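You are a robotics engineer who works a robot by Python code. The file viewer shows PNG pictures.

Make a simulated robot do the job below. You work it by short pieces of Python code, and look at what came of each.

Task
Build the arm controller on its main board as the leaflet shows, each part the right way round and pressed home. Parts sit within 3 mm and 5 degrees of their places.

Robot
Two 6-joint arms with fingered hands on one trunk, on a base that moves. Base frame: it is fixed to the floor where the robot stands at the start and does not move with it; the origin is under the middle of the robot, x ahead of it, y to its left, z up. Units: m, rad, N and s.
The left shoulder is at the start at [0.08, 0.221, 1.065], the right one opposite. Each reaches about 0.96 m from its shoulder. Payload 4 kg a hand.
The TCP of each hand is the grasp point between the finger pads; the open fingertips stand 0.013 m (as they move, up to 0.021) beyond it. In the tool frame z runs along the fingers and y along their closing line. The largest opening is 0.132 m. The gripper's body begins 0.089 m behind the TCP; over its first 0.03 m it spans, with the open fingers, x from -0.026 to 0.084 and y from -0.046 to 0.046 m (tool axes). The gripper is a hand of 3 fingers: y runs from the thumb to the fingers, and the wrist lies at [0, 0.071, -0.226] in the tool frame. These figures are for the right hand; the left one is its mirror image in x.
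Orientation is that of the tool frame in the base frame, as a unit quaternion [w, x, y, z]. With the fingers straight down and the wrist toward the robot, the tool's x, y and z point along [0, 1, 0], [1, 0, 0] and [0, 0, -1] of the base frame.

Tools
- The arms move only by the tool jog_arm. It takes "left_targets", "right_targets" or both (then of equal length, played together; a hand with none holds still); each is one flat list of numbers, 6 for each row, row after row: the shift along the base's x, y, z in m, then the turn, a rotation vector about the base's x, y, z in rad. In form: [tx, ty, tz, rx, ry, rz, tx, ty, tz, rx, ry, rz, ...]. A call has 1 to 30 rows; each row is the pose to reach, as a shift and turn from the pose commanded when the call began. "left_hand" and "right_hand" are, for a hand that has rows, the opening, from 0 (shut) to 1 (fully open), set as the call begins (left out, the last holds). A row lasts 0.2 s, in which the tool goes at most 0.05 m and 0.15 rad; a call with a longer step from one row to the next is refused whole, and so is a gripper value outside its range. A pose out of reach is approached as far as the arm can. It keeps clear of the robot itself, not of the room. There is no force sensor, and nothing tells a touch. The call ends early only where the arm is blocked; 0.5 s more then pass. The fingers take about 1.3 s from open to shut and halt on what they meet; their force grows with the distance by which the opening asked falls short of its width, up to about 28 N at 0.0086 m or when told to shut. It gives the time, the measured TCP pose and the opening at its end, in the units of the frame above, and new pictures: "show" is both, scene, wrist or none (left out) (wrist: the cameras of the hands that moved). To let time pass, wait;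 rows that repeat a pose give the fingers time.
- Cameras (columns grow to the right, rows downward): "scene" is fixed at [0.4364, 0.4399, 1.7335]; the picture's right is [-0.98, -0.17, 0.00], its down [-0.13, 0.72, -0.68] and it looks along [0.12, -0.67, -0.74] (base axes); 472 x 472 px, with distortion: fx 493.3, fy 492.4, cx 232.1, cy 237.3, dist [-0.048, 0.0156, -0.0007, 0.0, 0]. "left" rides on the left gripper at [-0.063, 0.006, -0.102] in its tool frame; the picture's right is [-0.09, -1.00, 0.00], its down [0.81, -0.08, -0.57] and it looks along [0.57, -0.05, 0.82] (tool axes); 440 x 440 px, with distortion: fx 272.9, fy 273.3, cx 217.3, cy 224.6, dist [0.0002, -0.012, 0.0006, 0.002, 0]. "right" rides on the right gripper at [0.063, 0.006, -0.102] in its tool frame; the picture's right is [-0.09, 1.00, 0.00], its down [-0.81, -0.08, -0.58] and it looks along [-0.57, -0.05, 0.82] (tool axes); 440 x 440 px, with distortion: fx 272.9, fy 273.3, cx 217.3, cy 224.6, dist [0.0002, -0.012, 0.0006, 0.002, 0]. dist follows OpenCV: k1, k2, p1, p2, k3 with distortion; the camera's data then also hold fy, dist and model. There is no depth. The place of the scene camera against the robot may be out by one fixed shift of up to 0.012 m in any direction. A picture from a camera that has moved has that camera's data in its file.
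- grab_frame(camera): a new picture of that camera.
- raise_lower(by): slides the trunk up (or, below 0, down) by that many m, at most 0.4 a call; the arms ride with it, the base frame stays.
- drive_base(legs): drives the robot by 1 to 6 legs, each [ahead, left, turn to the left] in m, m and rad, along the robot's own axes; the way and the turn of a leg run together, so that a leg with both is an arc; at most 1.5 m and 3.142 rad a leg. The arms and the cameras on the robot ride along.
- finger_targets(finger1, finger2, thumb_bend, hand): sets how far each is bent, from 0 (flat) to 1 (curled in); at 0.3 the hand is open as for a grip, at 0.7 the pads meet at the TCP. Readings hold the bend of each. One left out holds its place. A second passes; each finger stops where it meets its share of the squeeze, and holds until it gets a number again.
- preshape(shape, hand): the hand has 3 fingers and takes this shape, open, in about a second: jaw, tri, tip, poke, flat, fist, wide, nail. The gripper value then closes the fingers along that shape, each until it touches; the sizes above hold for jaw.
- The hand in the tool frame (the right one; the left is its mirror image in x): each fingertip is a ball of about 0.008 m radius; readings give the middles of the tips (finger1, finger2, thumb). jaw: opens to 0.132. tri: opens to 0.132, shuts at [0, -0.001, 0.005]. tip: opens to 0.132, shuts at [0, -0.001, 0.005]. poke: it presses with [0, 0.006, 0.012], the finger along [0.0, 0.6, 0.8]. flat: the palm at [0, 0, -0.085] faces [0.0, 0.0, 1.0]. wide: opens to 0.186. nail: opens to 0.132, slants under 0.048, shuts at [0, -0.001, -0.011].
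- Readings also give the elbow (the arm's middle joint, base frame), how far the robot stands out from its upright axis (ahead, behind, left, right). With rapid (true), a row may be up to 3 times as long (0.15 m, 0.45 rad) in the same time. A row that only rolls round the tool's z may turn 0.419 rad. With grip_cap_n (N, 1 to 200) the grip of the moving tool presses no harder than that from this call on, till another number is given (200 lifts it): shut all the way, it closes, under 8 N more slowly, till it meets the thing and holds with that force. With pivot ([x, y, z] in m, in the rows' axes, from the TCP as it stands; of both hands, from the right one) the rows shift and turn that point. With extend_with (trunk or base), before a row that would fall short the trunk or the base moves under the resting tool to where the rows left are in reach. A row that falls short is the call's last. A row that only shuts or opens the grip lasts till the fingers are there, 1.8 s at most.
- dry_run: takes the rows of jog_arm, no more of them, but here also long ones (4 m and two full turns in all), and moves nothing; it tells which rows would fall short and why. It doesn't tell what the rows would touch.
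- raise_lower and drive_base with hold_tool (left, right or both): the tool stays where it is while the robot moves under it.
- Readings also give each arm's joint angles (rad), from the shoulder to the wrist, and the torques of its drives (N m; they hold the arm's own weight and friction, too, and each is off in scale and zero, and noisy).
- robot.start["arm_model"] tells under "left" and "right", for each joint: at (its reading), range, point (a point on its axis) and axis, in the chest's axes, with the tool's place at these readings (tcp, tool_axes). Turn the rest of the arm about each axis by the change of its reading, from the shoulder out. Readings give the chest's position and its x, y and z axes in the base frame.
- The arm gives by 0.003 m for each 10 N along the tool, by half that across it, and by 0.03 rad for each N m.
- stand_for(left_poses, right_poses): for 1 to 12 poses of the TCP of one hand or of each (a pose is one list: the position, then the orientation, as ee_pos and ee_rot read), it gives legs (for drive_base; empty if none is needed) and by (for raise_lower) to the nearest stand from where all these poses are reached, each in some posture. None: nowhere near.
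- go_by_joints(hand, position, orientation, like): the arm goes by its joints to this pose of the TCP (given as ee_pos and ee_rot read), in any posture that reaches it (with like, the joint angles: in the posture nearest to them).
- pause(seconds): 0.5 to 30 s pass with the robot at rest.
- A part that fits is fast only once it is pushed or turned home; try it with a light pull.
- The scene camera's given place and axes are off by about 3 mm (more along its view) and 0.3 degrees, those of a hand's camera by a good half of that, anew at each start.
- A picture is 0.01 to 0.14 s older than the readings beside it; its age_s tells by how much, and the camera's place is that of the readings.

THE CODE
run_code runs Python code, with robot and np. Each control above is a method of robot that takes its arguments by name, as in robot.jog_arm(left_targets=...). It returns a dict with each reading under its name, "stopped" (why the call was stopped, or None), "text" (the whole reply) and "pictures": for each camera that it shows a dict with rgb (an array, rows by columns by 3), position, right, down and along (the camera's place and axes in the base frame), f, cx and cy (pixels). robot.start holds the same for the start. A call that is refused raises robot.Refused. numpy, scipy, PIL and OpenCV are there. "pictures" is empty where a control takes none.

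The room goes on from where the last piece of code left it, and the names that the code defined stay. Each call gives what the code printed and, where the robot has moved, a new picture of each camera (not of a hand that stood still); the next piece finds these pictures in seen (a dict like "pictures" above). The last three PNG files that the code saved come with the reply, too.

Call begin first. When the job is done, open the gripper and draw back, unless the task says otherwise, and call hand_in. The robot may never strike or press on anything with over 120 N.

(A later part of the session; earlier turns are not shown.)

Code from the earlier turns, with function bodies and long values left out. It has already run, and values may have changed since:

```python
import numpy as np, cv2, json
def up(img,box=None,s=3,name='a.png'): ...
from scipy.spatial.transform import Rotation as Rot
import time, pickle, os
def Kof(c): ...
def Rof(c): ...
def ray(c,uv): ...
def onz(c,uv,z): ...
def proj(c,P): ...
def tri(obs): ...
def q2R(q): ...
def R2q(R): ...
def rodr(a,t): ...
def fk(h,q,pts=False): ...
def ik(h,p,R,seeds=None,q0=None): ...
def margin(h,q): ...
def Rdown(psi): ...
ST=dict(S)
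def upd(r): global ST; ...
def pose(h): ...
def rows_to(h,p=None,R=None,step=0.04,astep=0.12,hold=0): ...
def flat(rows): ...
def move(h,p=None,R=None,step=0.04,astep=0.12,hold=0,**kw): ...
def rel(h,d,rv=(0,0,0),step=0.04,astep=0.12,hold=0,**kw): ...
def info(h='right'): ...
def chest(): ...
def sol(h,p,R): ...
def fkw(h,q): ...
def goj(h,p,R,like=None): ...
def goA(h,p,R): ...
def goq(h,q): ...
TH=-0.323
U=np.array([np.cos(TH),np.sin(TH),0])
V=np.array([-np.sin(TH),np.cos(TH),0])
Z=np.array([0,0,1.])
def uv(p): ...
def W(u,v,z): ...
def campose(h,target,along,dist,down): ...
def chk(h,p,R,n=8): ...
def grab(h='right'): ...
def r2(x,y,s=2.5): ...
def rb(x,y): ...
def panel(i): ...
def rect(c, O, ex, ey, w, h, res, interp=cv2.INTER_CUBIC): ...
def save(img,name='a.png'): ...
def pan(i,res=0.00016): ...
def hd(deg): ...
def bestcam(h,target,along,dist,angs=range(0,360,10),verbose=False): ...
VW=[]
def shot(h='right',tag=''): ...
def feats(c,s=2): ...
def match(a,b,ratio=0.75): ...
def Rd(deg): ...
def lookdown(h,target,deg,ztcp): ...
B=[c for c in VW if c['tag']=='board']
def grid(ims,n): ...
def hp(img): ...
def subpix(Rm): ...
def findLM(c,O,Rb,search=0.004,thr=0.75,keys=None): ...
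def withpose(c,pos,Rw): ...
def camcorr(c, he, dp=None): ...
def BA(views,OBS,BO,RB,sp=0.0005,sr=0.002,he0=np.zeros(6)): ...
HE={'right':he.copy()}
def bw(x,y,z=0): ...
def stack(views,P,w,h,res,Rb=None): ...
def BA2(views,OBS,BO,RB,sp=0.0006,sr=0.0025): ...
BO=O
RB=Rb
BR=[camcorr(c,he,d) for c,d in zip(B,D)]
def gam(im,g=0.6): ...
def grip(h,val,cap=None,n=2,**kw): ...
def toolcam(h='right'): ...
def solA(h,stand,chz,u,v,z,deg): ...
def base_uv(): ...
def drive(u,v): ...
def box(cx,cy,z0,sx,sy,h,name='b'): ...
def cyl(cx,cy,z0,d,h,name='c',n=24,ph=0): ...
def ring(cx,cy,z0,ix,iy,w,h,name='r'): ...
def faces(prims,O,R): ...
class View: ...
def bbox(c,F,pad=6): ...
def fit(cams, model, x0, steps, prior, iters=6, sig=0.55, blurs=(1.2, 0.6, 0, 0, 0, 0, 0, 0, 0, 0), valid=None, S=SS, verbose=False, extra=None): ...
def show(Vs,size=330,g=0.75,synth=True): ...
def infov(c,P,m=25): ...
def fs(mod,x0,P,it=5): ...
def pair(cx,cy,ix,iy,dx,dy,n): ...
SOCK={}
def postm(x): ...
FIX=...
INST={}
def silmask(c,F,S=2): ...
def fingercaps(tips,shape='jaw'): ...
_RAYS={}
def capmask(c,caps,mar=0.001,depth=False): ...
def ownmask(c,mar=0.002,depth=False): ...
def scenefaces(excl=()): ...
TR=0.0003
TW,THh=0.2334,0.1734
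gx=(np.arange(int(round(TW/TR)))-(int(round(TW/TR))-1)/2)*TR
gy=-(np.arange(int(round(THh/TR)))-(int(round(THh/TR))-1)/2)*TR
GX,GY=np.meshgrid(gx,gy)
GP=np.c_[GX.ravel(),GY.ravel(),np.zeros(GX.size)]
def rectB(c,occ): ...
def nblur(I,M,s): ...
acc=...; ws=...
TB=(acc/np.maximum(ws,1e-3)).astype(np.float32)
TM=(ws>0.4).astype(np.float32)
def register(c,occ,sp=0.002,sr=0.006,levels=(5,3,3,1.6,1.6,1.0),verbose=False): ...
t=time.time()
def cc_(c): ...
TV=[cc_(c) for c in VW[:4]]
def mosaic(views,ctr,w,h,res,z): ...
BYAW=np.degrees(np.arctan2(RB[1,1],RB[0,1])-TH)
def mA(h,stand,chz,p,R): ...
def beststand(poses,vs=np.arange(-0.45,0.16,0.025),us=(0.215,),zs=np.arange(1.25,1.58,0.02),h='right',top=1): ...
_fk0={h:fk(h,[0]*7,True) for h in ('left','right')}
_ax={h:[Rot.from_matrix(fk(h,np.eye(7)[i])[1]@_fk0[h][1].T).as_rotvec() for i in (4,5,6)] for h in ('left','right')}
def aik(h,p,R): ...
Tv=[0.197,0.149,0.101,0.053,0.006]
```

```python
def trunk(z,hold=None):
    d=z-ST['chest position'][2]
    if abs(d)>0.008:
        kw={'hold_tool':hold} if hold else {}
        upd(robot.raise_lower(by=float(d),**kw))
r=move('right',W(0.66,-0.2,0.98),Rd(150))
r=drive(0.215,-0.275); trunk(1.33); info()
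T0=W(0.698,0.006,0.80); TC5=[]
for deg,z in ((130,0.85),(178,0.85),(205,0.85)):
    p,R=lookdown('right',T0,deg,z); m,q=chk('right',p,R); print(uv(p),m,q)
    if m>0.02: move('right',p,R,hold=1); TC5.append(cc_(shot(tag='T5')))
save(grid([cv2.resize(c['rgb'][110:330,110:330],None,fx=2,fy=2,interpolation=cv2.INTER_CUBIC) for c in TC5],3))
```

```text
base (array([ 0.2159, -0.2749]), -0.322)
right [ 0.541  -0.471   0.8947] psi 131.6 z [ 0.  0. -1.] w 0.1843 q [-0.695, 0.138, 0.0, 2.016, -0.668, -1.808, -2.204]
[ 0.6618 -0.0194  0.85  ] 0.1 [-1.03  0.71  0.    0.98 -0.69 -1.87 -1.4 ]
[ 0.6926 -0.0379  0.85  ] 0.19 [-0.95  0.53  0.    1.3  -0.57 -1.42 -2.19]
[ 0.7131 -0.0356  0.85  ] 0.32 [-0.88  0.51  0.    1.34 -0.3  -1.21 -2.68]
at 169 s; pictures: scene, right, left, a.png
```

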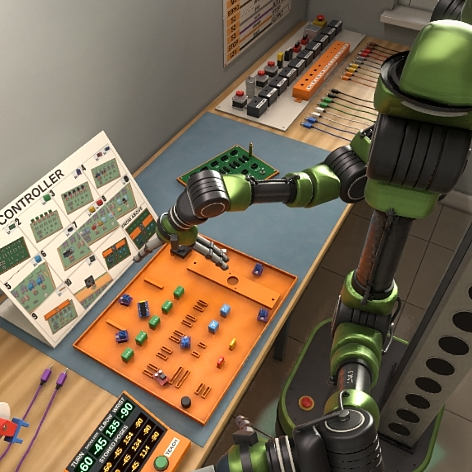

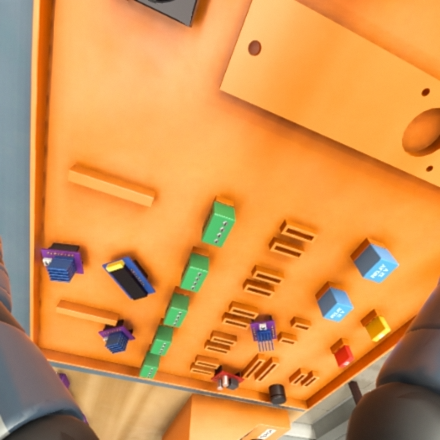

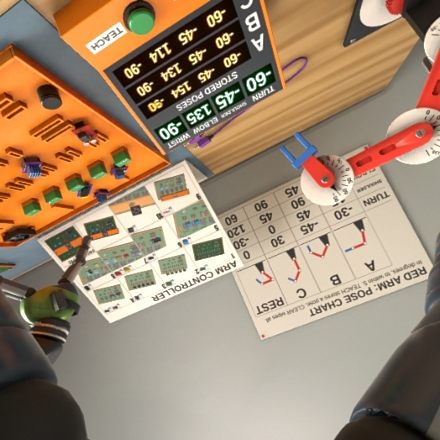

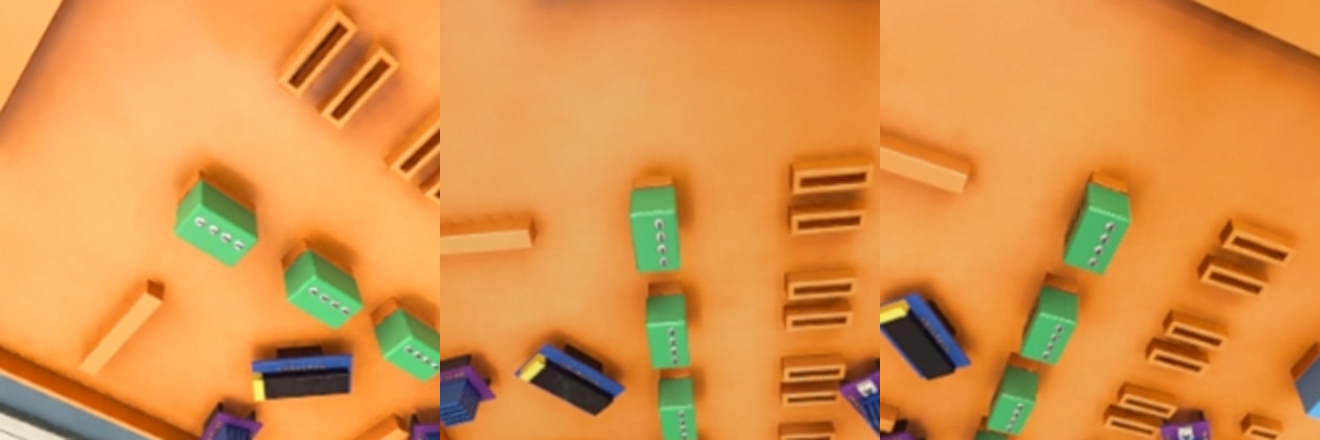

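```python
def Ryaw(deg): return Rot.from_rotvec([0,0,TH+np.radians(deg)-np.pi/2]).as_matrix()   # part Y along heading deg
def termm(L=24,Wd=15,H=15,sy=-2.3,sp=5,holder=False):
    m=[box(0,0,7.5,L,Wd,H,'body')]+[cyl(sp*(k-1.5),sy,7.5+H,3.2,0.3,'scr',8) for k in range(4)]
    return m+([box(0,0,0,22.9,10.9,7.5,'hold')] if holder else [box(0,0,0.5,18.5,6.5,7,'foot')])
def posed(x,O,R): return O+np.array(x[:3])*1e-3, Rot.from_rotvec(np.radians(x[3:6])).as_matrix()@R
P,e=tri([(TC5[0],(110+217/2,110+228/2)),(TC5[1],(110+(657-440)/2,110+243/2)),(TC5[2],(110+(1095-880)/2,110+243/2))]); print(uv(P),e)
O0=P-Z*0.0225; R0=Ryaw(-2.2)
def mod(x,i):
    O,R=posed(np.r_[x[:3],0,0,x[3]],O0,R0); O=O+np.r_[x[9+2*i:11+2*i],0]*1e-3
    return faces(termm(*x[4:9],holder=True),O,R)
x,sd,Vs=fit(TC5,mod,[0,0,0,0,24,15,15,-2.3,5]+[0]*6,[.2,.2,.2,.5]+[.2]*11,[3,3,3,3,2,2,3,1,.5]+[0.8]*6,iters=8,S=4,blurs=(2,1.5,1,0.6,0))
print(x,sd,uv(O0+x[:3]*1e-3)); save(show(Vs,350))
```

```text
[0.6962 0.0066 0.8066] [array([1.2, 2.6]), array([ 0.3, -1.2]), array([ 1. , -1.2])]
[ 0.9102 -0.3228 -0.5004  0.2939 22.9358 14.3811 15.9501 -1.8572  5.1591  0.281  -0.7067 -0.0236  0.252  -0.1927  0.4318] [0.4574 0.4588 0.1198 0.1024 0.0578 0.0319 0.0973 0.0469 0.0479 0.458  0.4581 0.4572 0.4579 0.4577 0.458 ] [0.6971 0.0066 0.7836]
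at 169 s; pictures: a.png
```

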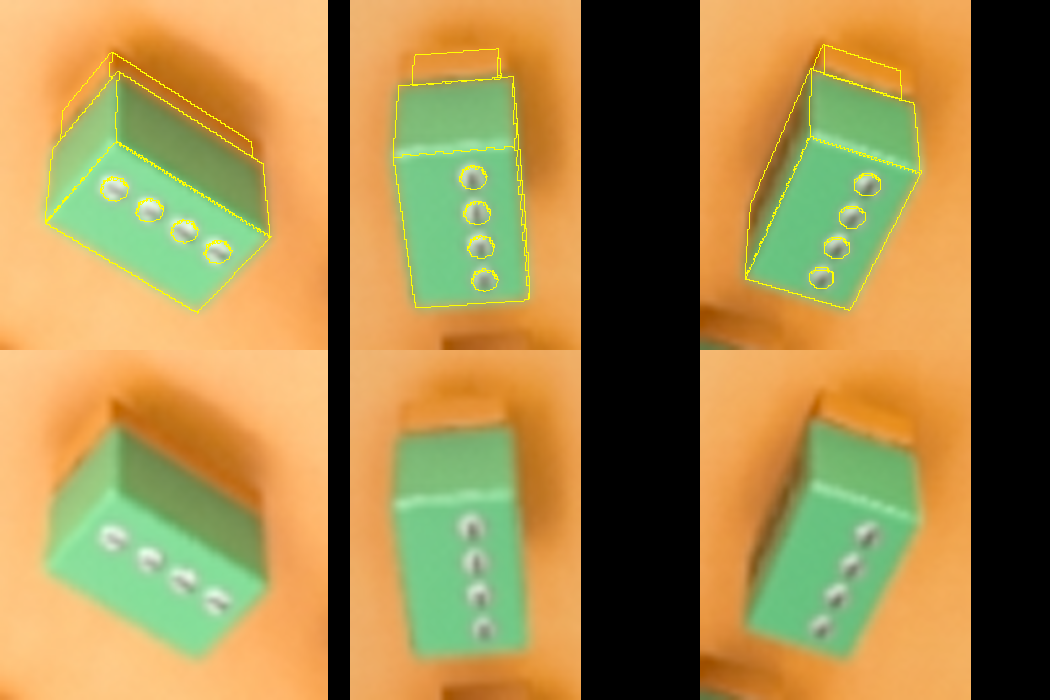

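```python
allv=TV+TC5
def holders(s=1.2): return pair(40*s,18*s,2.9,20.6,17.2,0,'a')+pair(80*s,18*s,2.9,20.6,17.2,0,'b')
TO=W(0.622,0.104,0.781); TRm=Ryaw(-2.2)
for c in allv: print(proj(c,TO+TRm@np.array([0.072,0.0216,0.007])),end='')
# coarse height scan
for z in (0.784,0.786,0.788,0.79,0.792):
    ims=[rect(c,W(0.64,0.03,z),-V,U,0.1,0.05,0.0003).astype(np.float32)[...,1] for c in allv]
    ims=[i-cv2.GaussianBlur(i,(0,0),8) for i in ims]; print(z,np.mean(ims,0).std())
save(grid([rect(c,W(0.64,0.03,0.788),-V,U,0.1,0.05,0.0003) for c in allv],4))
```

```text
[[315.2868  83.7003]][[351.8623 307.9434]][[154.2918 344.3079]][[114.4665 117.5457]][[301.3311 169.0639]][[296.6073 234.4759]][[273.6617 258.804 ]]0.784 11.663449
0.786 11.228627
0.788 6.0735173
0.79 11.759663
0.792 17.123909
at 169 s; pictures: a.png
```

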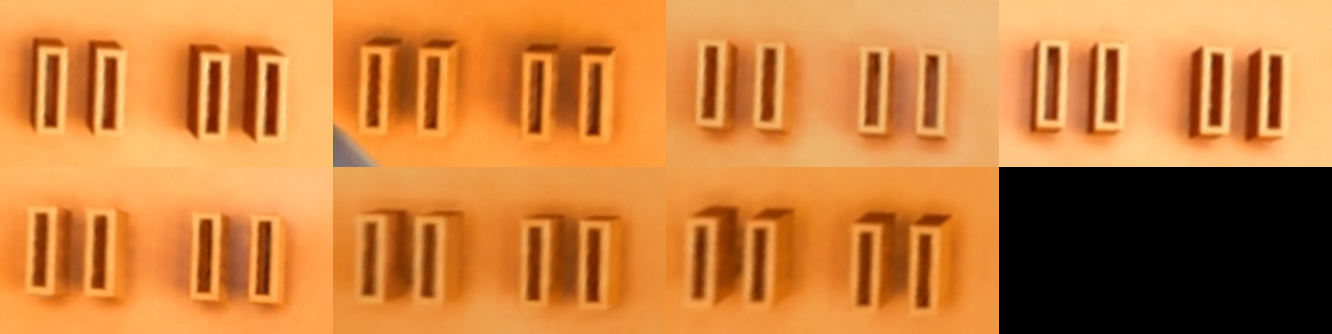

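```python
ZF=0.7838
TCs={'right':toolcam('right'),'left':toolcam('left')}
def toolof(c):
    t=TCs[c['h']]; R=Rof(c).T@Rof(t); return c['position']-R@t['position'],R
def camof(c,p,R):
    t=TCs[c['h']]; return withpose(c,p+R@t['position'],R@Rof(t).T)
def look(h='right',tag=''):
    c=cc_(shot(h,tag)); p,R=toolof(c)
    Rm=Rot.from_matrix([R,c['R']]).mean().as_matrix()
    return camof(c,(p+c['p'])/2,Rm)
def step_to(c,p,R=None,step=0.02,hold=1,**kw):
    p0,R0=toolof(c); rv=np.zeros(3) if R is None else Rot.from_matrix(R@R0.T).as_rotvec()
    return rel(c['h'],np.array(p)-p0,rv,step=step,hold=hold,**kw)
def validf(cams,mar=0.0012,others=None):
    # pixels not covered by the fingers that stand in front of the part
    ms=[ownmask(c,mar) if others is None else others[i] for i,c in enumerate(cams)]
    return lambda v,i:~ms[i][v.bb[1]:v.bb[3],v.bb[0]:v.bb[2]]
def fitpose(cams,prims,O,R,prior=(3,3,0.3,0.2,0.2,4),masks=None,iters=6,blurs=(2,1.2,0.6,0),S=4,ctx=None):
    ctx=ctx or []
    st=[.15,.15,.15,.5,.5,.5]; st=[s if p>0.21 or k<3 else 0 for k,(s,p) in enumerate(zip(st,prior))]
    x,sd,Vs=fit(cams,lambda x,i:faces(prims,*posed(x,O,R))+ctx,np.zeros(6),st,prior,iters=iters,blurs=blurs,S=S,valid=validf(cams,others=masks))
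    return posed(x,O,R)+(x,sd,Vs)
def graspT(O,R,g,ang):
    # g: point between the tip centres (part frame, mm); ang: heading of tool y in part frame (deg from X)
    Rt=R@Rdown(np.radians(ang)); return O+R@np.array(g)*1e-3-Rt@np.array([0,0,0.0045]),Rt
def yawof(R): return np.degrees(np.arctan2(R[1,1],R[0,1])-TH)
TG=(23,14.5,16,-1.9,5.15)
O=W(0.6971,0.0066,ZF); R=Ryaw(-1.9)
pg,Rg=graspT(O,R,(0,0,15),-90)
move('right',pg+Z*0.05,Rg); upd(robot.preshape(shape='jaw',hand='right')); grip('right',0.2,n=3)
move('right',pg+Z*0.028,Rg,hold=1)
c=look(); O,R,x,sd,Vs=fitpose([c],termm(*TG,holder=True),O,R); print(x,sd)
pg,Rg=graspT(O,R,(0,0,15),-90)
step_to(c,pg+Z*0.012,Rg); rel('right',[0,0,-0.012],step=0.006,hold=1)
c2=look(); O2,R2,x,sd,Vs2=fitpose([c2],termm(*TG,holder=True),O,R); print(x,sd)
pt,Rt=toolof(c2); print('part in tool',Rt.T@(O2-pt)*1000,yawof(R2)-yawof(Rt),pt[2],ST['right_grip_width'])
save(show(Vs+Vs2,350))
```

```text
[-1.3971 -0.5852 -0.6426  0.      0.     -0.4304] [0.0313 0.0567 0.1231 0.2    0.2    0.1165]
[ 0.3418  0.3174 -0.0839  0.      0.      0.3781] [0.0266 0.0426 0.0761 0.2    0.2    0.1077]
part in tool [ 0.1345 -0.3421 21.3186] -179.82447873721063 0.8043920677814447 0.0256
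at 176 s; pictures: scene, right, a.png
```

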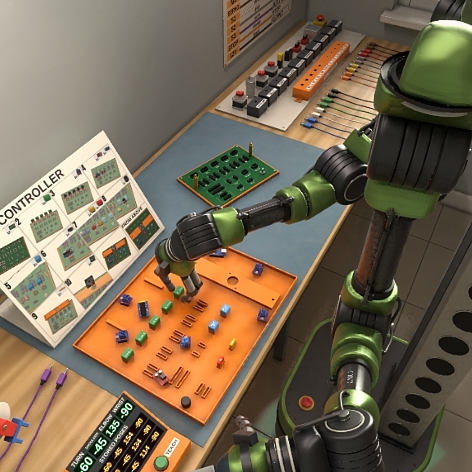

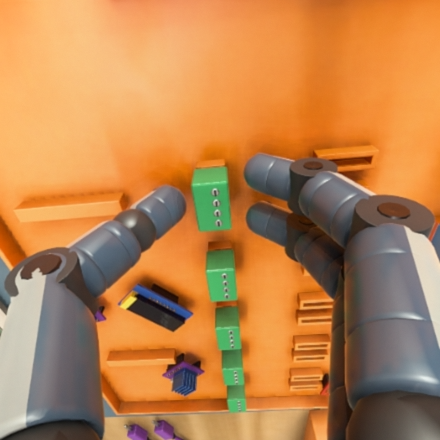

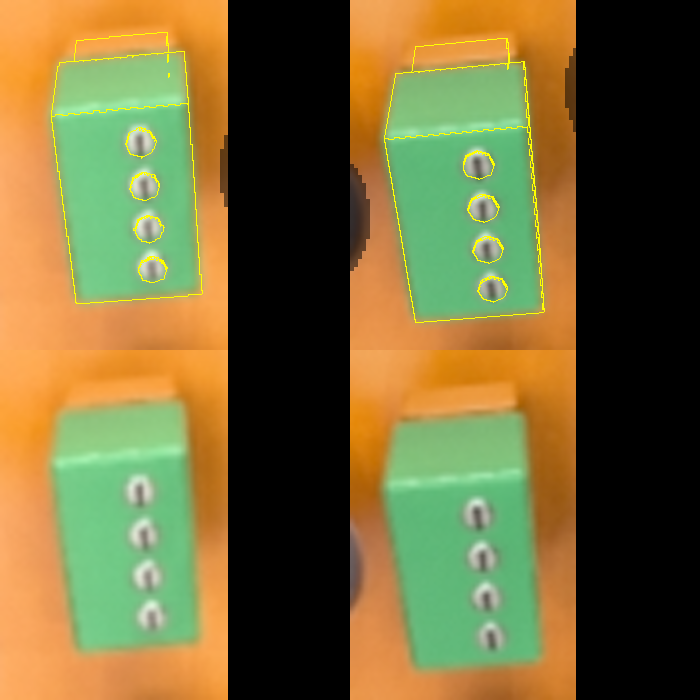

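```python
def intool(c,O,R):
    p,Rt=toolof(c); return Rt.T@(O-p),Rt.T@R
def fromtool(c,o,r):
    p,Rt=toolof(c); return p+Rt@o,Rt@r
def fmt(o,r,r0=None):
    s='o %s'%np.round(o*1000,2)
    if r0 is not None: s+=' rot %s'%np.round(np.degrees(Rot.from_matrix(r@r0.T).as_rotvec()),2)
    return s
o0,r0=intool(c2,O2,R2)
r=grip('right',0.0,cap=14,n=1); print(r['right_grip_width'],r['right_fingertips'])
c3=look(); O3,R3,x,sd,Vs=fitpose([c3],termm(*TG,holder=True),*fromtool(c3,o0,r0),prior=(2,2,0.5,3,3,3)); print(x,sd)
r=rel('right',[0,0,0.03],step=0.005,hold=1); print(r['right_grip_width'],r['right_fingertips'])
c4=look(); O4,R4,x,sd,Vs2=fitpose([c4],termm(*TG),*fromtool(c4,*intool(c3,O3,R3)),prior=(2,2,0.5,3,3,3)); print(x,sd)
print(fmt(*intool(c4,O4,R4),r0))
save(show(Vs+Vs2,350))
```

```text
0.011 [[0.0122, 0.0136, 0.0055], [-0.0112, 0.0135, 0.0059], [0.0003, -0.0139, 0.0031]]
[-0.9061  0.1732  0.413  -3.7475 -0.7614  1.1146] [0.0818 0.0775 0.0975 0.2083 0.2212 0.2018]
0.0111 [[0.0122, 0.0136, 0.0055], [-0.0112, 0.0135, 0.0059], [0.0003, -0.0139, 0.0031]]
[ 0.8052  0.2958  0.3086  0.8028 -2.1972 -1.2303] [0.0804 0.0819 0.1005 0.2264 0.222  0.2142]
o [-0.27 -0.08 20.6 ] rot [3.79 1.75 0.19]
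at 179 s; pictures: scene, right, a.png
```

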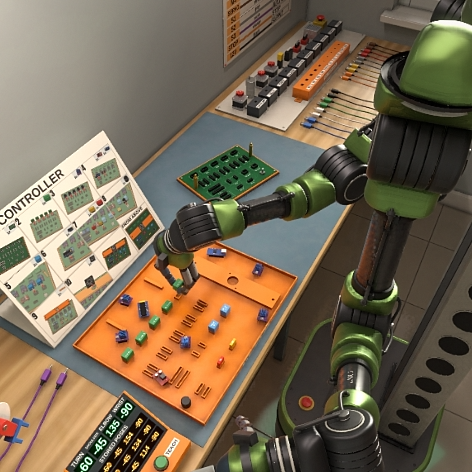

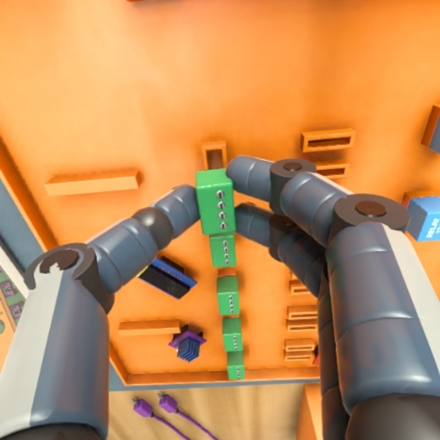

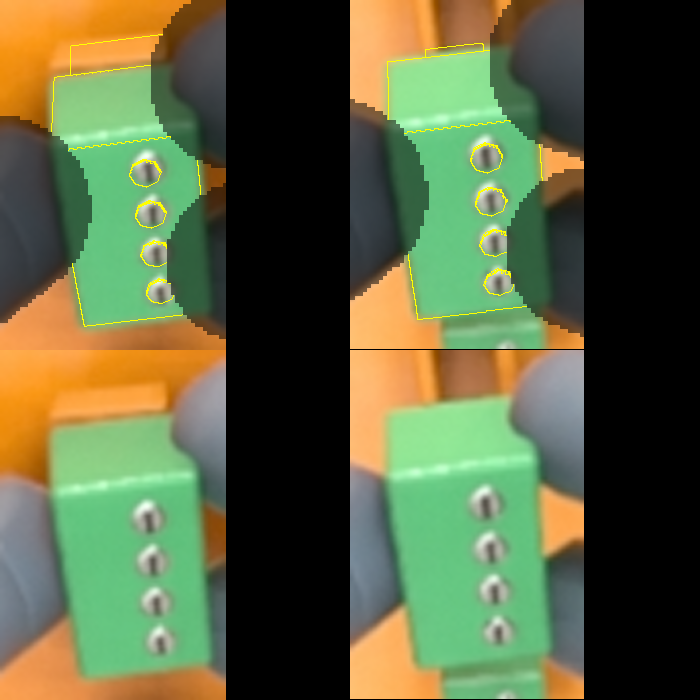

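```python
from scipy import ndimage as ndi
def capdepth(c,caps,mar=0.001):
    if 'n' not in _RAYS: capmask(c,caps)
    d=_RAYS['n']; Rw=Rof(c); m=np.full(len(d),9,np.float32)
    for a,b,r in caps:
        a=Rw@(a-c['position']); b=Rw@(b-c['position']); e=b-a
        de=d@e.astype(np.float32); da=d@a.astype(np.float32)
        s=np.clip((da*de-a@e)/np.maximum(e@e-de*de,1e-10),0,1); t=da+s*de
        dist2=(a@a+2*s*(a@e)+s*s*(e@e))-t*t
        hit=(dist2<(r+mar)**2)&(t>0); m[hit]=np.minimum(m[hit],(t-np.sqrt(np.maximum(r*r-dist2,0)))[hit])
    return m.reshape(440,440)
def worldcaps(cr):
    p,R=toolof(cr); caps=fingercaps(cr['tips'])+[(np.array([0,0,-0.125]),np.array([0,0.06,-0.21]),0.05),(np.array([0.02,0,-0.115]),np.array([0.07,0,-0.12]),0.025)]
    return [(p+R@a,p+R@b,r) for a,b,r in caps]
def occl(c,cr,prims,O,R,mar=0.0006):
    Df=capdepth(c,worldcaps(cr)[:-2] if c['h']=='right' else worldcaps(cr),mar)
    F=faces(prims,O,R); v=View(c,bbox(c,F,10),1); lab=v.label(F)
    _,(iy,ix)=ndi.distance_transform_edt(lab==0,return_indices=True); Dp=v.zb[iy,ix]
    m=np.zeros((440,440),np.uint8); sl=(slice(v.bb[1],v.bb[3]),slice(v.bb[0],v.bb[2])); m[sl]=Df[sl]<Dp+0.0005
    return cv2.dilate(m,np.ones((2,2),np.uint8))>0
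HELD=dict(prims=termm(*TG)); HELD['o'],HELD['r']=intool(c4,O4,R4)
def toolfor(O,R):
    Rt=R@HELD['r'].T; return O-Rt@HELD['o'],Rt
O4,R4,x,sd,Vs2=fitpose([c4],HELD['prims'],O4,R4,prior=(2,2,0.5,3,3,3),masks=[occl(c4,c4,HELD['prims'],O4,R4)]); print(x,sd)
HELD['o'],HELD['r']=intool(c4,O4,R4); print(fmt(HELD['o'],HELD['r'],r0)); save(show(Vs2,300))
rel('right',[0,0,0.06])
ph,Rh=toolfor(bw(0.08,0.062,0.03),RB); print(chk('right',ph+Z*0.05,Rh))
def leftview(T,az=0,el=28,d=0.23):
    # camera stands on the board's -X side, swung by az toward the front
    a=RB@np.array([np.cos(np.radians(az))*np.cos(np.radians(el)),np.sin(np.radians(az))*np.cos(np.radians(el)),-np.sin(np.radians(el))])
    return campose('left',T,a,d,Z)
for az in (0,20,35,50):
    p,R=leftview(bw(0.08,0.062,0.02),az); print(az,uv(p),sol('left',p,R))
```

```text
[ 0.0841 -0.0466  0.1022 -0.0044 -0.2453  0.0736] [0.0637 0.0647 0.0831 0.1679 0.1674 0.1312]
o [-0.25 -0.18 20.49] rot [4.02 1.67 0.13]
(0.13, array([ 0.05,  0.37,  0.  ,  1.7 , -0.14, -1.45, -2.88]))
0 [ 0.8705 -0.4306  0.8593] [(array([-0.44,  0.64,  0.  ,  1.05,  0.41, -0.94, -3.07]), -0.06), (array([-0.44,  0.64,  0.  ,  1.05, -2.73,  0.94,  0.08]), 0.13)]
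20 [ 0.8358 -0.4251  0.8593] [(array([-0.52,  0.45,  0.  ,  1.37,  0.01, -0.97, -2.52]), 0.48), (array([-0.52,  0.45,  0.  ,  1.37, -3.13,  0.97,  0.62]), -0.27)]
35 [ 0.8096 -0.4291  0.8593] [(array([-0.61,  0.37,  0.  ,  1.5 , -0.3 , -1.06, -2.13]), 0.87), (array([-0.61,  0.37,  0.  ,  1.5 ,  2.85,  1.06,  1.01]), 0.02)]
50 [ 0.7854 -0.4396  0.8593] [(array([-0.73,  0.35,  0.  ,  1.53, -0.56, -1.22, -1.78]), 0.79), (array([-0.73,  0.35,  0.  ,  1.53,  2.58,  1.22,  1.36]), 0.28)]
at 180 s; pictures: scene, right, a.png
```

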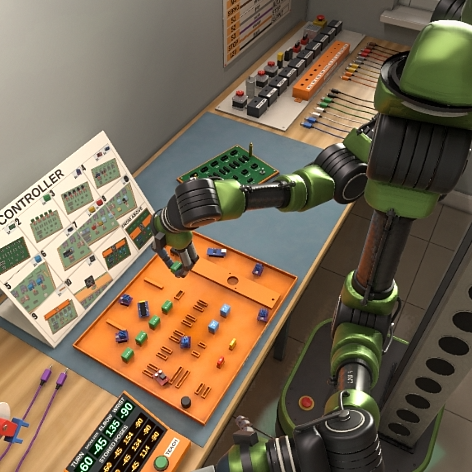

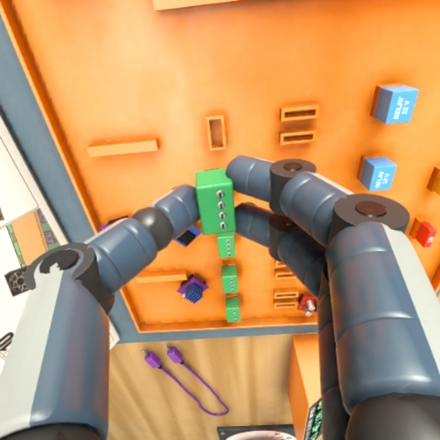

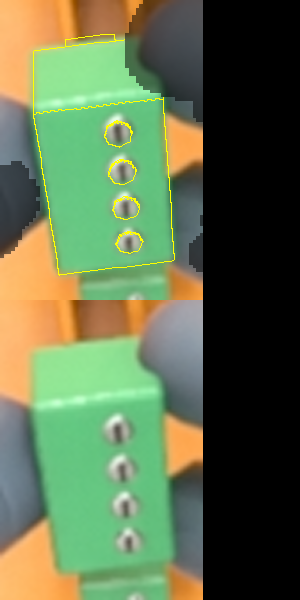

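```python
r=move('right',ph+Z*0.05,Rh); print(ST['right_grip_width'])
qP2=np.array([1.75,0.0,0,2.0,0.0,-1.2,-2.4]); q0=np.array(ST['left_joint angles'])
qM=np.array([0.1,0.05,0,1.95,0.0,-1.2,-2.4])
for a,b in ((q0,qP2),(qP2,qM)):
    for t in np.linspace(0,1,7): print(uv(fkw('left',a+(b-a)*t)[0]),end='')
    print()
print(uv(fkw('left',qM)[1].T))
```

```text
0.0104
[0.4282 0.3624 1.0002][0.4224 0.4308 1.0855][0.3596 0.4857 1.1496][0.2689 0.5239 1.1439][0.207  0.535  1.0617][0.2124 0.5039 0.9471][0.2721 0.4251 0.8625]
[0.2721 0.4251 0.8625][0.4031 0.4168 0.863 ][0.5278 0.3731 0.8635][0.6367 0.2968 0.864 ][0.7214 0.1931 0.8645][0.7751 0.0696 0.865 ][ 0.7935 -0.0647  0.8655]
[[ 0.5414 -0.6867  0.4853]
 [-0.7988 -0.6002  0.0419]
 [ 0.2624 -0.4104 -0.8734]]
at 183 s; pictures: scene, right
```

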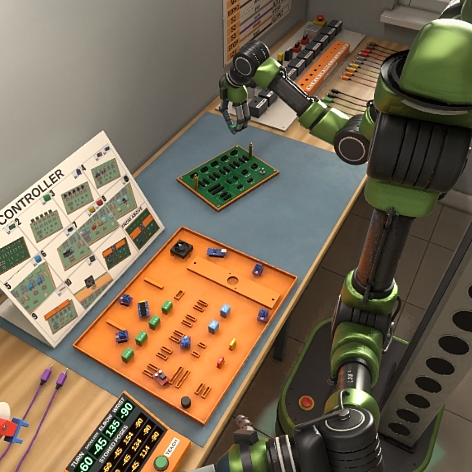

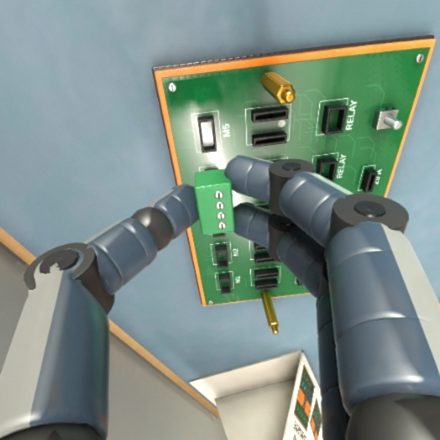

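```python
qP2=np.array([1.7,0.05,0,2.35,0.0,-1.25,-2.4]); qM=np.array([0.0,0.1,0,2.3,0.0,-1.25,-2.4])
for a,b in ((q0,qP2),(qP2,qM)):
    for t in np.linspace(0,1,7): print(uv(fkw('left',a+(b-a)*t)[0]),end='')
    print()
for q in (q0+(qP2-q0)*.33,q0+(qP2-q0)*.66,qP2):
    r=goq('left',q); print(uv(pose('left')[0]),ST['left_joint angles'])
```

```text
[0.4282 0.3624 1.0002][0.4266 0.4246 1.1142][0.3693 0.4628 1.2133][0.2844 0.4878 1.2456][0.2275 0.5034 1.2001][0.2356 0.494  1.1123][0.2942 0.4385 1.0335]
[0.2942 0.4385 1.0335][0.4321 0.4225 1.0341][0.561  0.3684 1.0348][0.6702 0.2799 1.0354][0.751  0.1638 1.0361][0.7964 0.0289 1.0367][ 0.8024 -0.1142  1.0374]
[0.3707 0.4605 1.2113] [1.745, 0.021, 0.0, 2.218, -1.353, 0.469, -0.904]
[0.2284 0.5041 1.2022] [1.73, 0.035, 0.0, 2.283, -0.641, -0.377, -1.682]
[0.2952 0.4395 1.0343] [1.709, 0.051, 0.0, 2.353, 0.01, -1.25, -2.405]
at 189 s; pictures: scene, left
```

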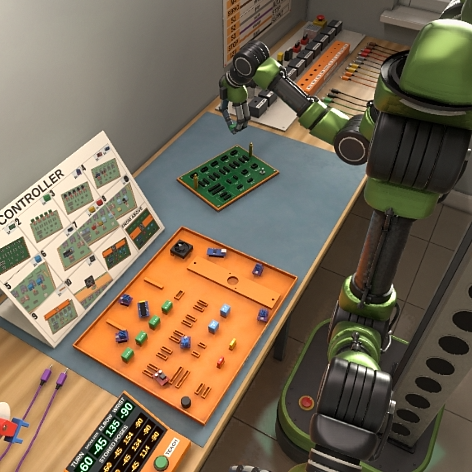

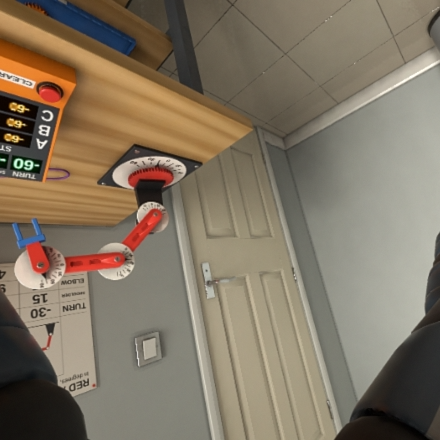

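```python
room=[c for c in VW if c['tag']=='room'][0]
P,e=tri([(room,(238,268)),(seen['left'],(40,266))]); print('toy wrist',uv(P),e)
P,e=tri([(room,(236,236)),(seen['left'],(28,228))]); print('toy grip',uv(P),e)
def swing(q1):
    q=np.array(ST['left_joint angles']); n=int(np.ceil(abs(q1-q[0])/0.9)); tgt=qP2.copy(); tgt[0]=q1
    for k in range(1,n+1): goq('left',q+(tgt-q)*k/n)
swing(0.0)
pl,Rl=leftview(bw(0.08,0.062,0.018),25,22,0.23); print(uv(pl),chk('left',pl+Z*0.08,Rl))
```

```text
toy wrist [0.7226 0.4627 0.9724] [array([ 0.1, -0.8]), array([0.2, 0.9])]
toy grip [0.7216 0.4483 0.9117] [array([ 0.4, -2.2]), array([0.7, 2.5])]
[ 0.8265 -0.4215  0.8465] (0.27, array([-0.51,  0.41,  0.  ,  1.6 ,  0.01, -1.1 , -2.4 ]))
at 194 s; pictures: scene, left
```

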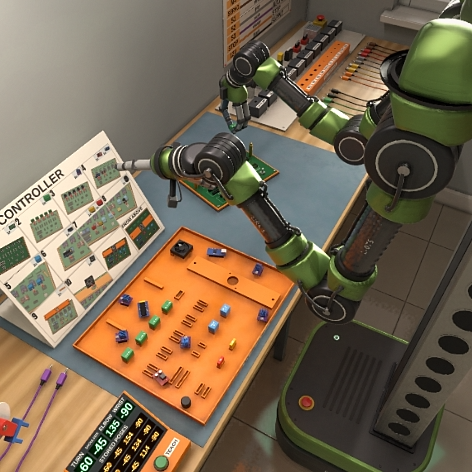

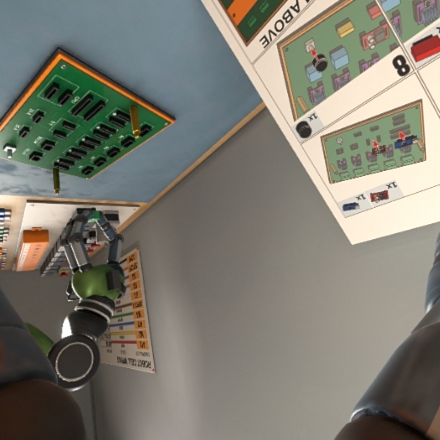

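```python
def spheres(caps,n=7):
    return np.array([np.r_[a+(b-a)*t,r] for a,b,r in caps for t in np.linspace(0,1,n)])
def handcaps(h,tips=None):
    tips=np.array(ST[h+'_fingertips'] if tips is None else tips); s=1 if h=='right' else -1
    return fingercaps(tips)+[(np.array([0,0,-0.135]),np.array([0,0.06,-0.21]),0.048),(np.array([s*0.03,0,-0.118]),np.array([s*0.066,0,-0.114]),0.024)]
def toworld(sp,p,R): return np.c_[p+sp[:,:3]@R.T,sp[:,3]]
def primdist(sp,items):
    best=(9,None)
    for name,prims,O,R in items:
        X=(sp[:,:3]-O)@R
        for p in prims:
            lo=np.r_[p['poly'].min(0),p['z0']]; hi=np.r_[p['poly'].max(0),p['z1']]
            d=np.linalg.norm(np.maximum(np.maximum(lo-X,X-hi),0),axis=1)-sp[:,3]; k=d.argmin()
            if d[k]<best[0]: best=(float(d[k]),name+':'+p['name'],int(k//7))
    return (round(best[0]*1000,1),)+best[1:]
def boarditems(excl=()):
    return [('fix',FIX+[box(0,0,-12,240,180,12,'pcb'),box(0,0,-30,900,600,18,'mat')],BO,RB)]+[(k,v[0],BO+RB@v[1],RB@v[2]) for k,v in INST.items() if k not in excl]
def clearance(h,p,R,tips=None,items=None): return primdist(toworld(spheres(handcaps(h,tips)),p,R),items or boarditems())
def handgap(pl,Rl,pr,Rr):
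    a=toworld(spheres(handcaps('left')),pl,Rl); b=toworld(spheres(handcaps('right')),pr,Rr)
    return round(1000*(np.linalg.norm(a[:,None,:3]-b[None,:,:3],axis=2)-a[:,None,3]-b[None,:,3]).min(),1)
ph,Rh=toolfor(bw(0.08,0.062,0.014),RB)
print(clearance('left',pl,Rl),clearance('right',*toolfor(bw(0.08,0.062,0),RB)),handgap(pl,Rl,ph,Rh))
move('right',ph,Rh,step=0.02,hold=1)
move('left',pl+Z*0.08,Rl); move('left',pl,Rl,step=0.02,hold=1)
cr=look('right'); cl=look('left')
save(np.hstack([gam(cv2.resize(np.rot90(cl['rgb'],2)[110:330,110:330],None,fx=3,fy=3,interpolation=cv2.INTER_CUBIC).astype(np.float32),.7),cv2.resize(cr['rgb'][110:330,110:330],None,fx=3,fy=3,interpolation=cv2.INTER_CUBIC)]))
```

```text
(36.9, 'fix:sF2', 3) (1.8, 'fix:sT4', 0) 86.7
at 200 s; pictures: scene, right, left, a.png
```

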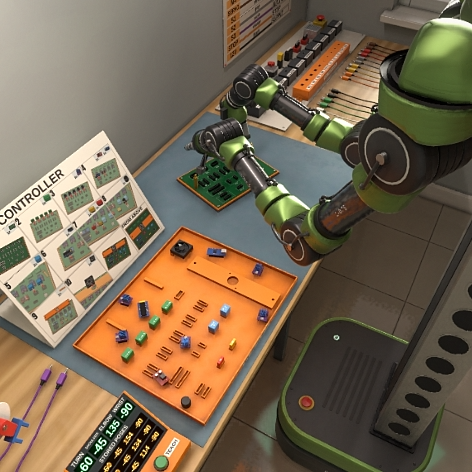

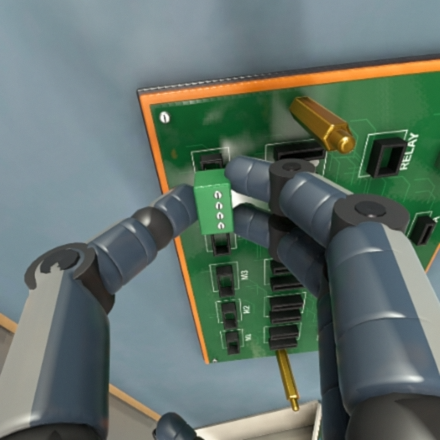

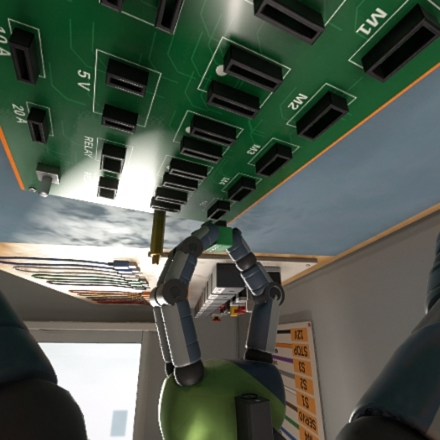

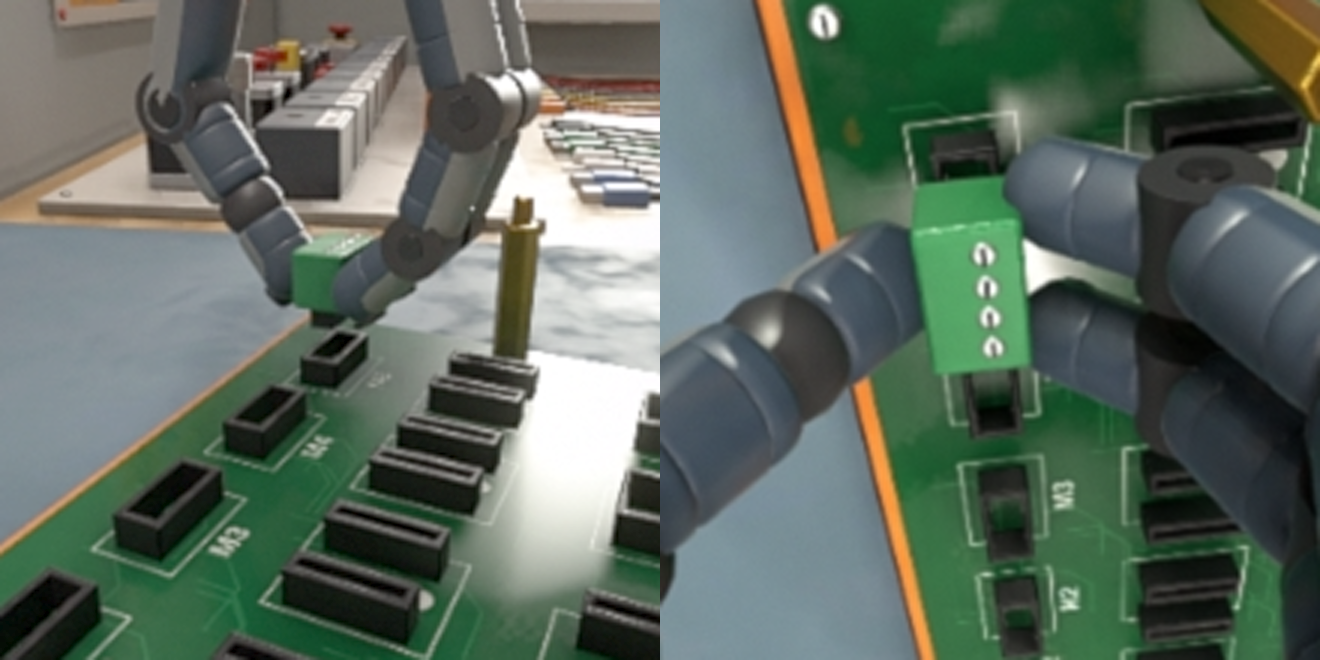

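```python
pl,Rl=leftview(bw(0.08,0.062,0.018),15,22,0.185); print(chk('left',pl,Rl),clearance('left',pl,Rl),handgap(pl,Rl,ph,Rh))
move('left',pl,Rl,step=0.02,hold=1); cl=look('left')
def occB(c,cr,held=True):
    m=silmask(c,scenefaces())|ownmask(c,0.002)
    if c['h']=='left': m|=capmask(c,worldcaps(cr),0.003)
    if held and HELD: m|=cv2.dilate(silmask(c,faces(HELD['prims'],*fromtool(cr,HELD['o'],HELD['r']))).astype(np.uint8),np.ones((5,5),np.uint8))>0
    return m
crr,n1=register(cr,occB(cr,cr),verbose=True)
clr,n2=register(cl,occB(cl,crr),sp=0.004,sr=0.01,levels=(12,12,8,8,5,5,3,3,1.6,1.6),verbose=True)
def overlay(c,F,box_=None,s=2):
    im=cv2.resize(gam(c['rgb'].astype(np.float32),.75),None,fx=s,fy=s,interpolation=cv2.INTER_CUBIC); C=c['position']
    for P,n,k in F:
        if (C-P[0])@n>0 and ((P-C)@c['along']).min()>0.02 and k[1]=='t':
            cv2.polylines(im,[np.round(((proj(c,P)+.5)*s-.5)*16).astype(np.int32)],True,(255,255,0),1,cv2.LINE_AA,4)
    return im if box_ is None else im[box_[1]*s:box_[3]*s,box_[0]*s:box_[2]*s]
save(np.hstack([overlay(crr,scenefaces(),(110,60,400,360),2),overlay(clr,scenefaces(),(60,0,400,300),2)]))
```

```text
(0.36, array([-0.52,  0.5 ,  0.  ,  1.18,  0.2 , -0.78, -2.64])) (17.4, 'fix:sF2', 3) 49.8
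5 [-0.09  0.19 -0.62  0.3  -2.2  -0.26] 0.83 38426
3 [-0.18  0.32 -0.9   0.45 -2.9  -0.84] 0.89 36538
3 [-0.27  0.41 -0.97  0.26 -3.3  -1.21] 0.9 36547
1.6 [-0.2   0.29 -1.02  0.92 -2.56 -1.25] 0.89 30076
1.6 [-0.17  0.26 -1.04  1.11 -2.32 -1.27] 0.9 30076
1.0 [-0.11  0.19 -1.06  1.51 -1.91 -1.23] 0.88 24475
12 [-0.19 -0.49 -0.13 -0.15  0.23  0.26] 0.25 37810
12 [-0.19 -0.66 -0.05 -0.24 -0.09  0.11] 0.26 37418
8 [-0.51 -1.26 -0.22  0.36 -0.01 -0.51] 0.51 38695
8 [-0.7  -1.53 -0.31  0.72  0.03 -0.51] 0.52 38433
5 [-0.86 -1.86 -0.52  0.16  0.28 -1.2 ] 0.74 42051
5 [-0.92 -1.99 -0.57  0.22  0.41 -1.33] 0.75 41820
3 [-0.82 -2.09 -0.65  0.25  1.16 -2.33] 0.81 41457
3 [-0.79 -2.12 -0.67  0.35  1.36 -2.59] 0.82 41418
1.6 [-0.69 -2.25 -0.58  1.58  1.76 -2.99] 0.81 36450
1.6 [-0.67 -2.29 -0.56  1.94  1.86 -3.14] 0.82 36354
at 201 s; pictures: scene, left, a.png
```

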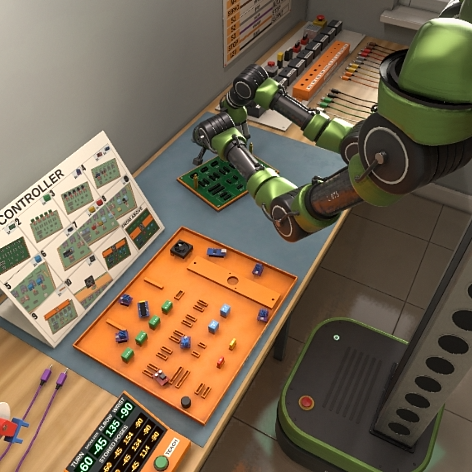

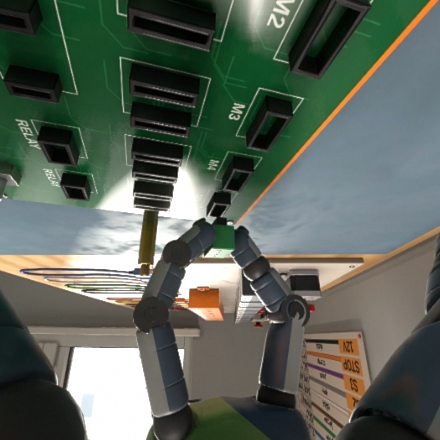

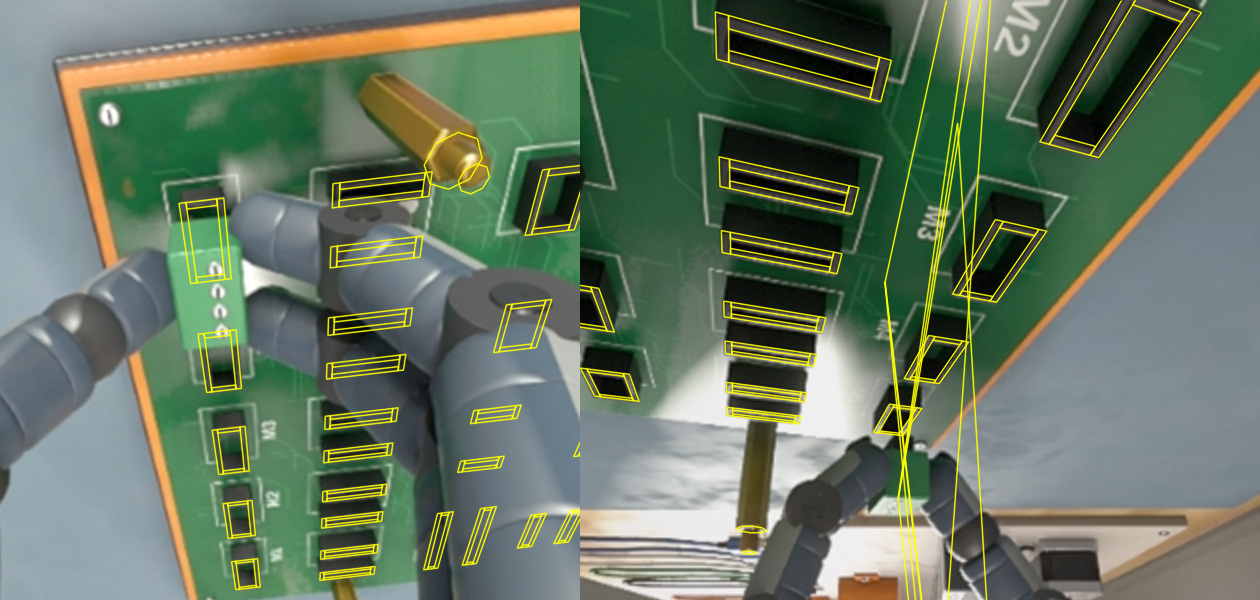

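```python
def infront(c,P):
    X=(P-c['position'])@Rof(c).T
    return X[:,2].min()>0.01 and (np.abs(X[:,:2]).max(1)/X[:,2]).max()<1.6
def silmask(c,F,S=2):
    m=np.zeros((440*S,440*S),np.uint8); C=np.array(c['position'])
    for P,n,k in F:
        if (C-P[0])@n>0 and infront(c,P):
            cv2.fillConvexPoly(m,np.round(((proj(c,P)+.5)*S-.5)*16).astype(np.int32),1,8,4)
    return cv2.resize(m.astype(np.float32),(440,440),interpolation=cv2.INTER_AREA)>0.2
def overlay(c,F,box_=None,s=2):
    im=cv2.resize(gam(c['rgb'].astype(np.float32),.75),None,fx=s,fy=s,interpolation=cv2.INTER_CUBIC); C=c['position']
    for P,n,k in F:
        if (C-P[0])@n>0 and infront(c,P) and k[1]=='t':
            cv2.polylines(im,[np.round(((proj(c,P)+.5)*s-.5)*16).astype(np.int32)],True,(255,255,0),1,cv2.LINE_AA,4)
    return im if box_ is None else im[box_[1]*s:box_[3]*s,box_[0]*s:box_[2]*s]
HE['left']=np.r_[Rof(cl)@(clr['position']-cl['position']),Rof(cl)@clr['dx'][3:]]*0.8; TCs['left']=toolcam('left'); print(HE['left'])
def termm(L=23,Wd=14.5,H=16,sy=-1.9,sp=5.15,fl=18.5,fw=6.5,fh=5,holder=False):
    m=[box(0,0,7.5,L,Wd,H,'body')]+[cyl(sp*(k-1.5),sy,7.5+H,3.2,0.4,'scr',8) for k in range(4)]
    return m+([box(0,0,0,22.9,10.9,7.5,'hold')] if holder else [box(0,0,7.5-fh,fl,fw,fh,'foot')])
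def inboard(O,R): return RB.T@(O-BO)*1000,np.degrees(Rot.from_matrix(RB.T@R).as_rotvec())
O,R=fromtool(crr,HELD['o'],HELD['r']); print(inboard(O,R))
ms=[occl(c,crr,HELD['prims'],O,R) for c in (crr,clr)]
x,sd,Vs=fit([crr,clr],lambda x,i:faces(termm(*x[6:]),*posed(x,O,R)),[0]*6+[23,14.5,16,-1.9,5.15,18.5,6.5,5],[.15]*3+[.5]*3+[.15]*8,[1.5]*3+[3]*3+[1,1,1,.5,.3,1,1,2],iters=8,blurs=(1.2,0.8,0.5,0),valid=validf([crr,clr],others=ms))
print(x,sd,inboard(*posed(x,O,R))); save(show(Vs,450))
```

```text
[ 0.0002  0.0003  0.0019  0.0009 -0.0031 -0.0009]
(array([80.6628, 61.8776, 12.5442]), array([ 0.2468,  0.2847, -0.1876]))
[ 0.0923 -0.5012  1.6831  2.3613 -0.5307 -0.5883 23.4899 14.3758 15.6692 -1.8299  5.0045 18.7111  6.3078  5.8773] [0.0409 0.0524 0.0584 0.1284 0.1067 0.1298 0.072  0.0375 0.0631 0.0294 0.0261 0.182  0.0902 0.1047] (array([81.0015, 62.2535, 14.2284]), array([-0.763 ,  2.482 , -0.7838]))
at 201 s; pictures: a.png
```

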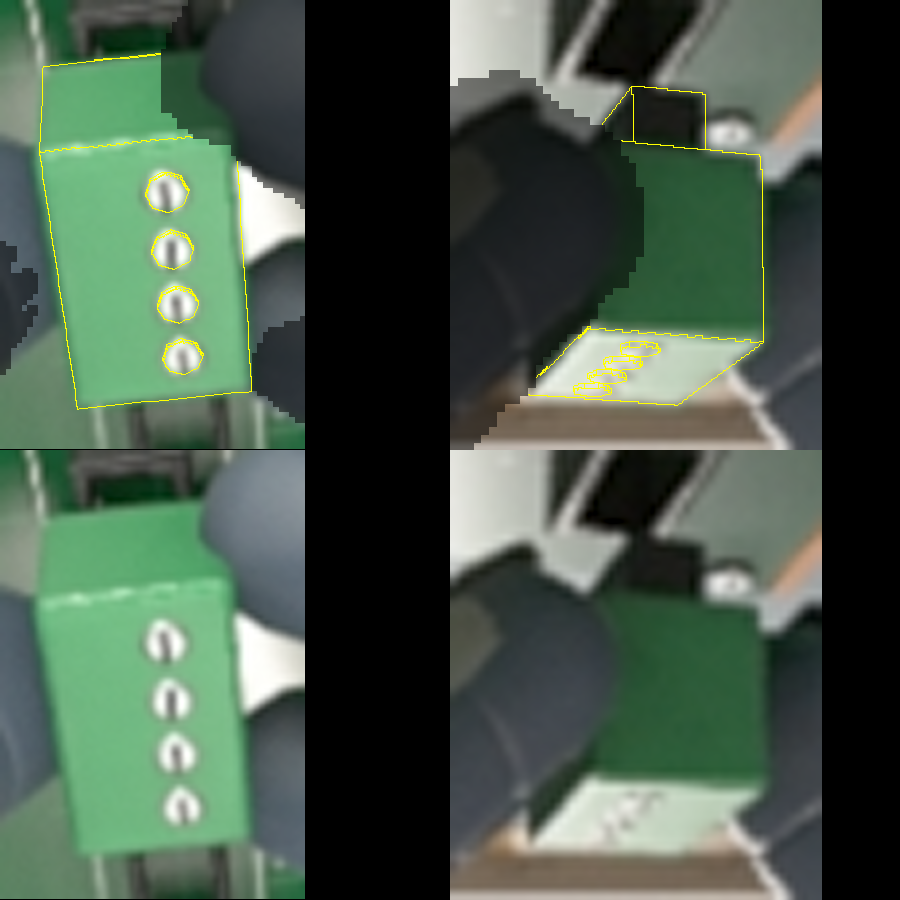

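```python
TG=(23.2,14.2,15.9,-1.85,5.0,18.2,6.1,6); HELD['prims']=termm(*TG)
HELD['o'],HELD['r']=intool(crr,*posed(x,O,R))
LEFT={'c':None}
def measure(left=True,prior=(1,1,1,2,2,2),iters=5,blurs=(1.0,0.5,0),newleft=False,pic=True,size=330,quiet=False):
    cr=look('right'); crr,n1=register(cr,occB(cr,cr),levels=(5,3,3,1.6,1.6)); cams=[crr]; n2=None
    if left:
        cl=look('left')
        if LEFT['c'] is not None and not newleft and np.linalg.norm(LEFT['c']['p']-cl['p'])<0.003:
            cl=withpose(cl,LEFT['c']['position'],Rof(LEFT['c']).T); clr,n2=register(cl,occB(cl,crr),sp=0.001,sr=0.003,levels=(3,1.6,1.6))
        else: clr,n2=register(cl,occB(cl,crr),sp=0.003,sr=0.008,levels=(8,5,5,3,3,1.6,1.6))
        LEFT['c']=clr; cams.append(clr)
    O,R=fromtool(crr,HELD['o'],HELD['r'])
    ms=[occl(c,crr,HELD['prims'],O,R)|front(c,HELD['prims'],O,R) for c in cams]
    O,R,x,sd,Vs=fitpose(cams,HELD['prims'],O,R,prior=prior,masks=ms,iters=iters,blurs=blurs,S=5)
    HELD['o'],HELD['r']=intool(crr,O,R); HELD['cams']=cams; HELD['Vs']=Vs
    b,a=inboard(O,R); pt=RB.T@(toolof(crr)[0]-BO)*1000
    if not quiet: print('part',np.round(b,2),np.round(a,2),'tcp',np.round(pt,2),'slip',np.round(x,1),'ncc',np.round([n1 or 0,n2 or 0],2),'w',ST['right_grip_width'])
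    if pic: save(show(Vs,size))
    return crr,O,R
def front(c,prims,O,R):
    # pixels where fixed things on the board stand in front of the part
    F=faces(prims,O,R); v=View(c,bbox(c,F,10),2); lab=v.label(F); zp=v.zb.copy()
    _,(iy,ix)=ndi.distance_transform_edt(lab==0,return_indices=True); zp=zp[iy,ix]
    G=[f for f in scenefaces() if infront(c,f[0])]; v.label(G)
    m=np.zeros((440,440),np.uint8); m[v.bb[1]:v.bb[3],v.bb[0]:v.bb[2]]=cv2.resize((v.zb<zp).astype(np.float32),(v.w,v.h),interpolation=cv2.INTER_AREA)>0.2
    return cv2.dilate(m,np.ones((3,3),np.uint8))>0
def aim(crr,tx,ty,tz,Rp=None,step=0.01,hold=1):
    p,R=toolfor(bw(tx/1e3,ty/1e3,tz/1e3),RB if Rp is None else RB@Rp); return step_to(crr,p,R,step=step,hold=hold)
crr,O,R=measure()
aim(crr,80,62,9); crr,O,R=measure()
aim(crr,80,62,7.5); crr,O,R=measure()
```

```text
part [81.33 62.48 13.97] [-0.95  2.16 -0.34] tcp [81.76 63.28 32.75] slip [-0.1 -0.1 -0.  -0.2  0.3  0.4] ncc [0.89 0.79] w 0.0106
part [80.18 62.3   9.91] [-0.59  0.1   0.33] tcp [80.09 63.04 29.  ] slip [ 0.   0.3 -0.3  0.3  0.1  0.2] ncc [0.89 0.8 ] w 0.0106
part [80.03 61.91  7.14] [ 0.41  0.17 -0.28] tcp [79.94 62.26 26.08] slip [ 0.1 -0.1  0.2 -0.1 -0.3 -0.1] ncc [0.89 0.81] w 0.0106
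at 203 s; pictures: scene, right, a.png
```

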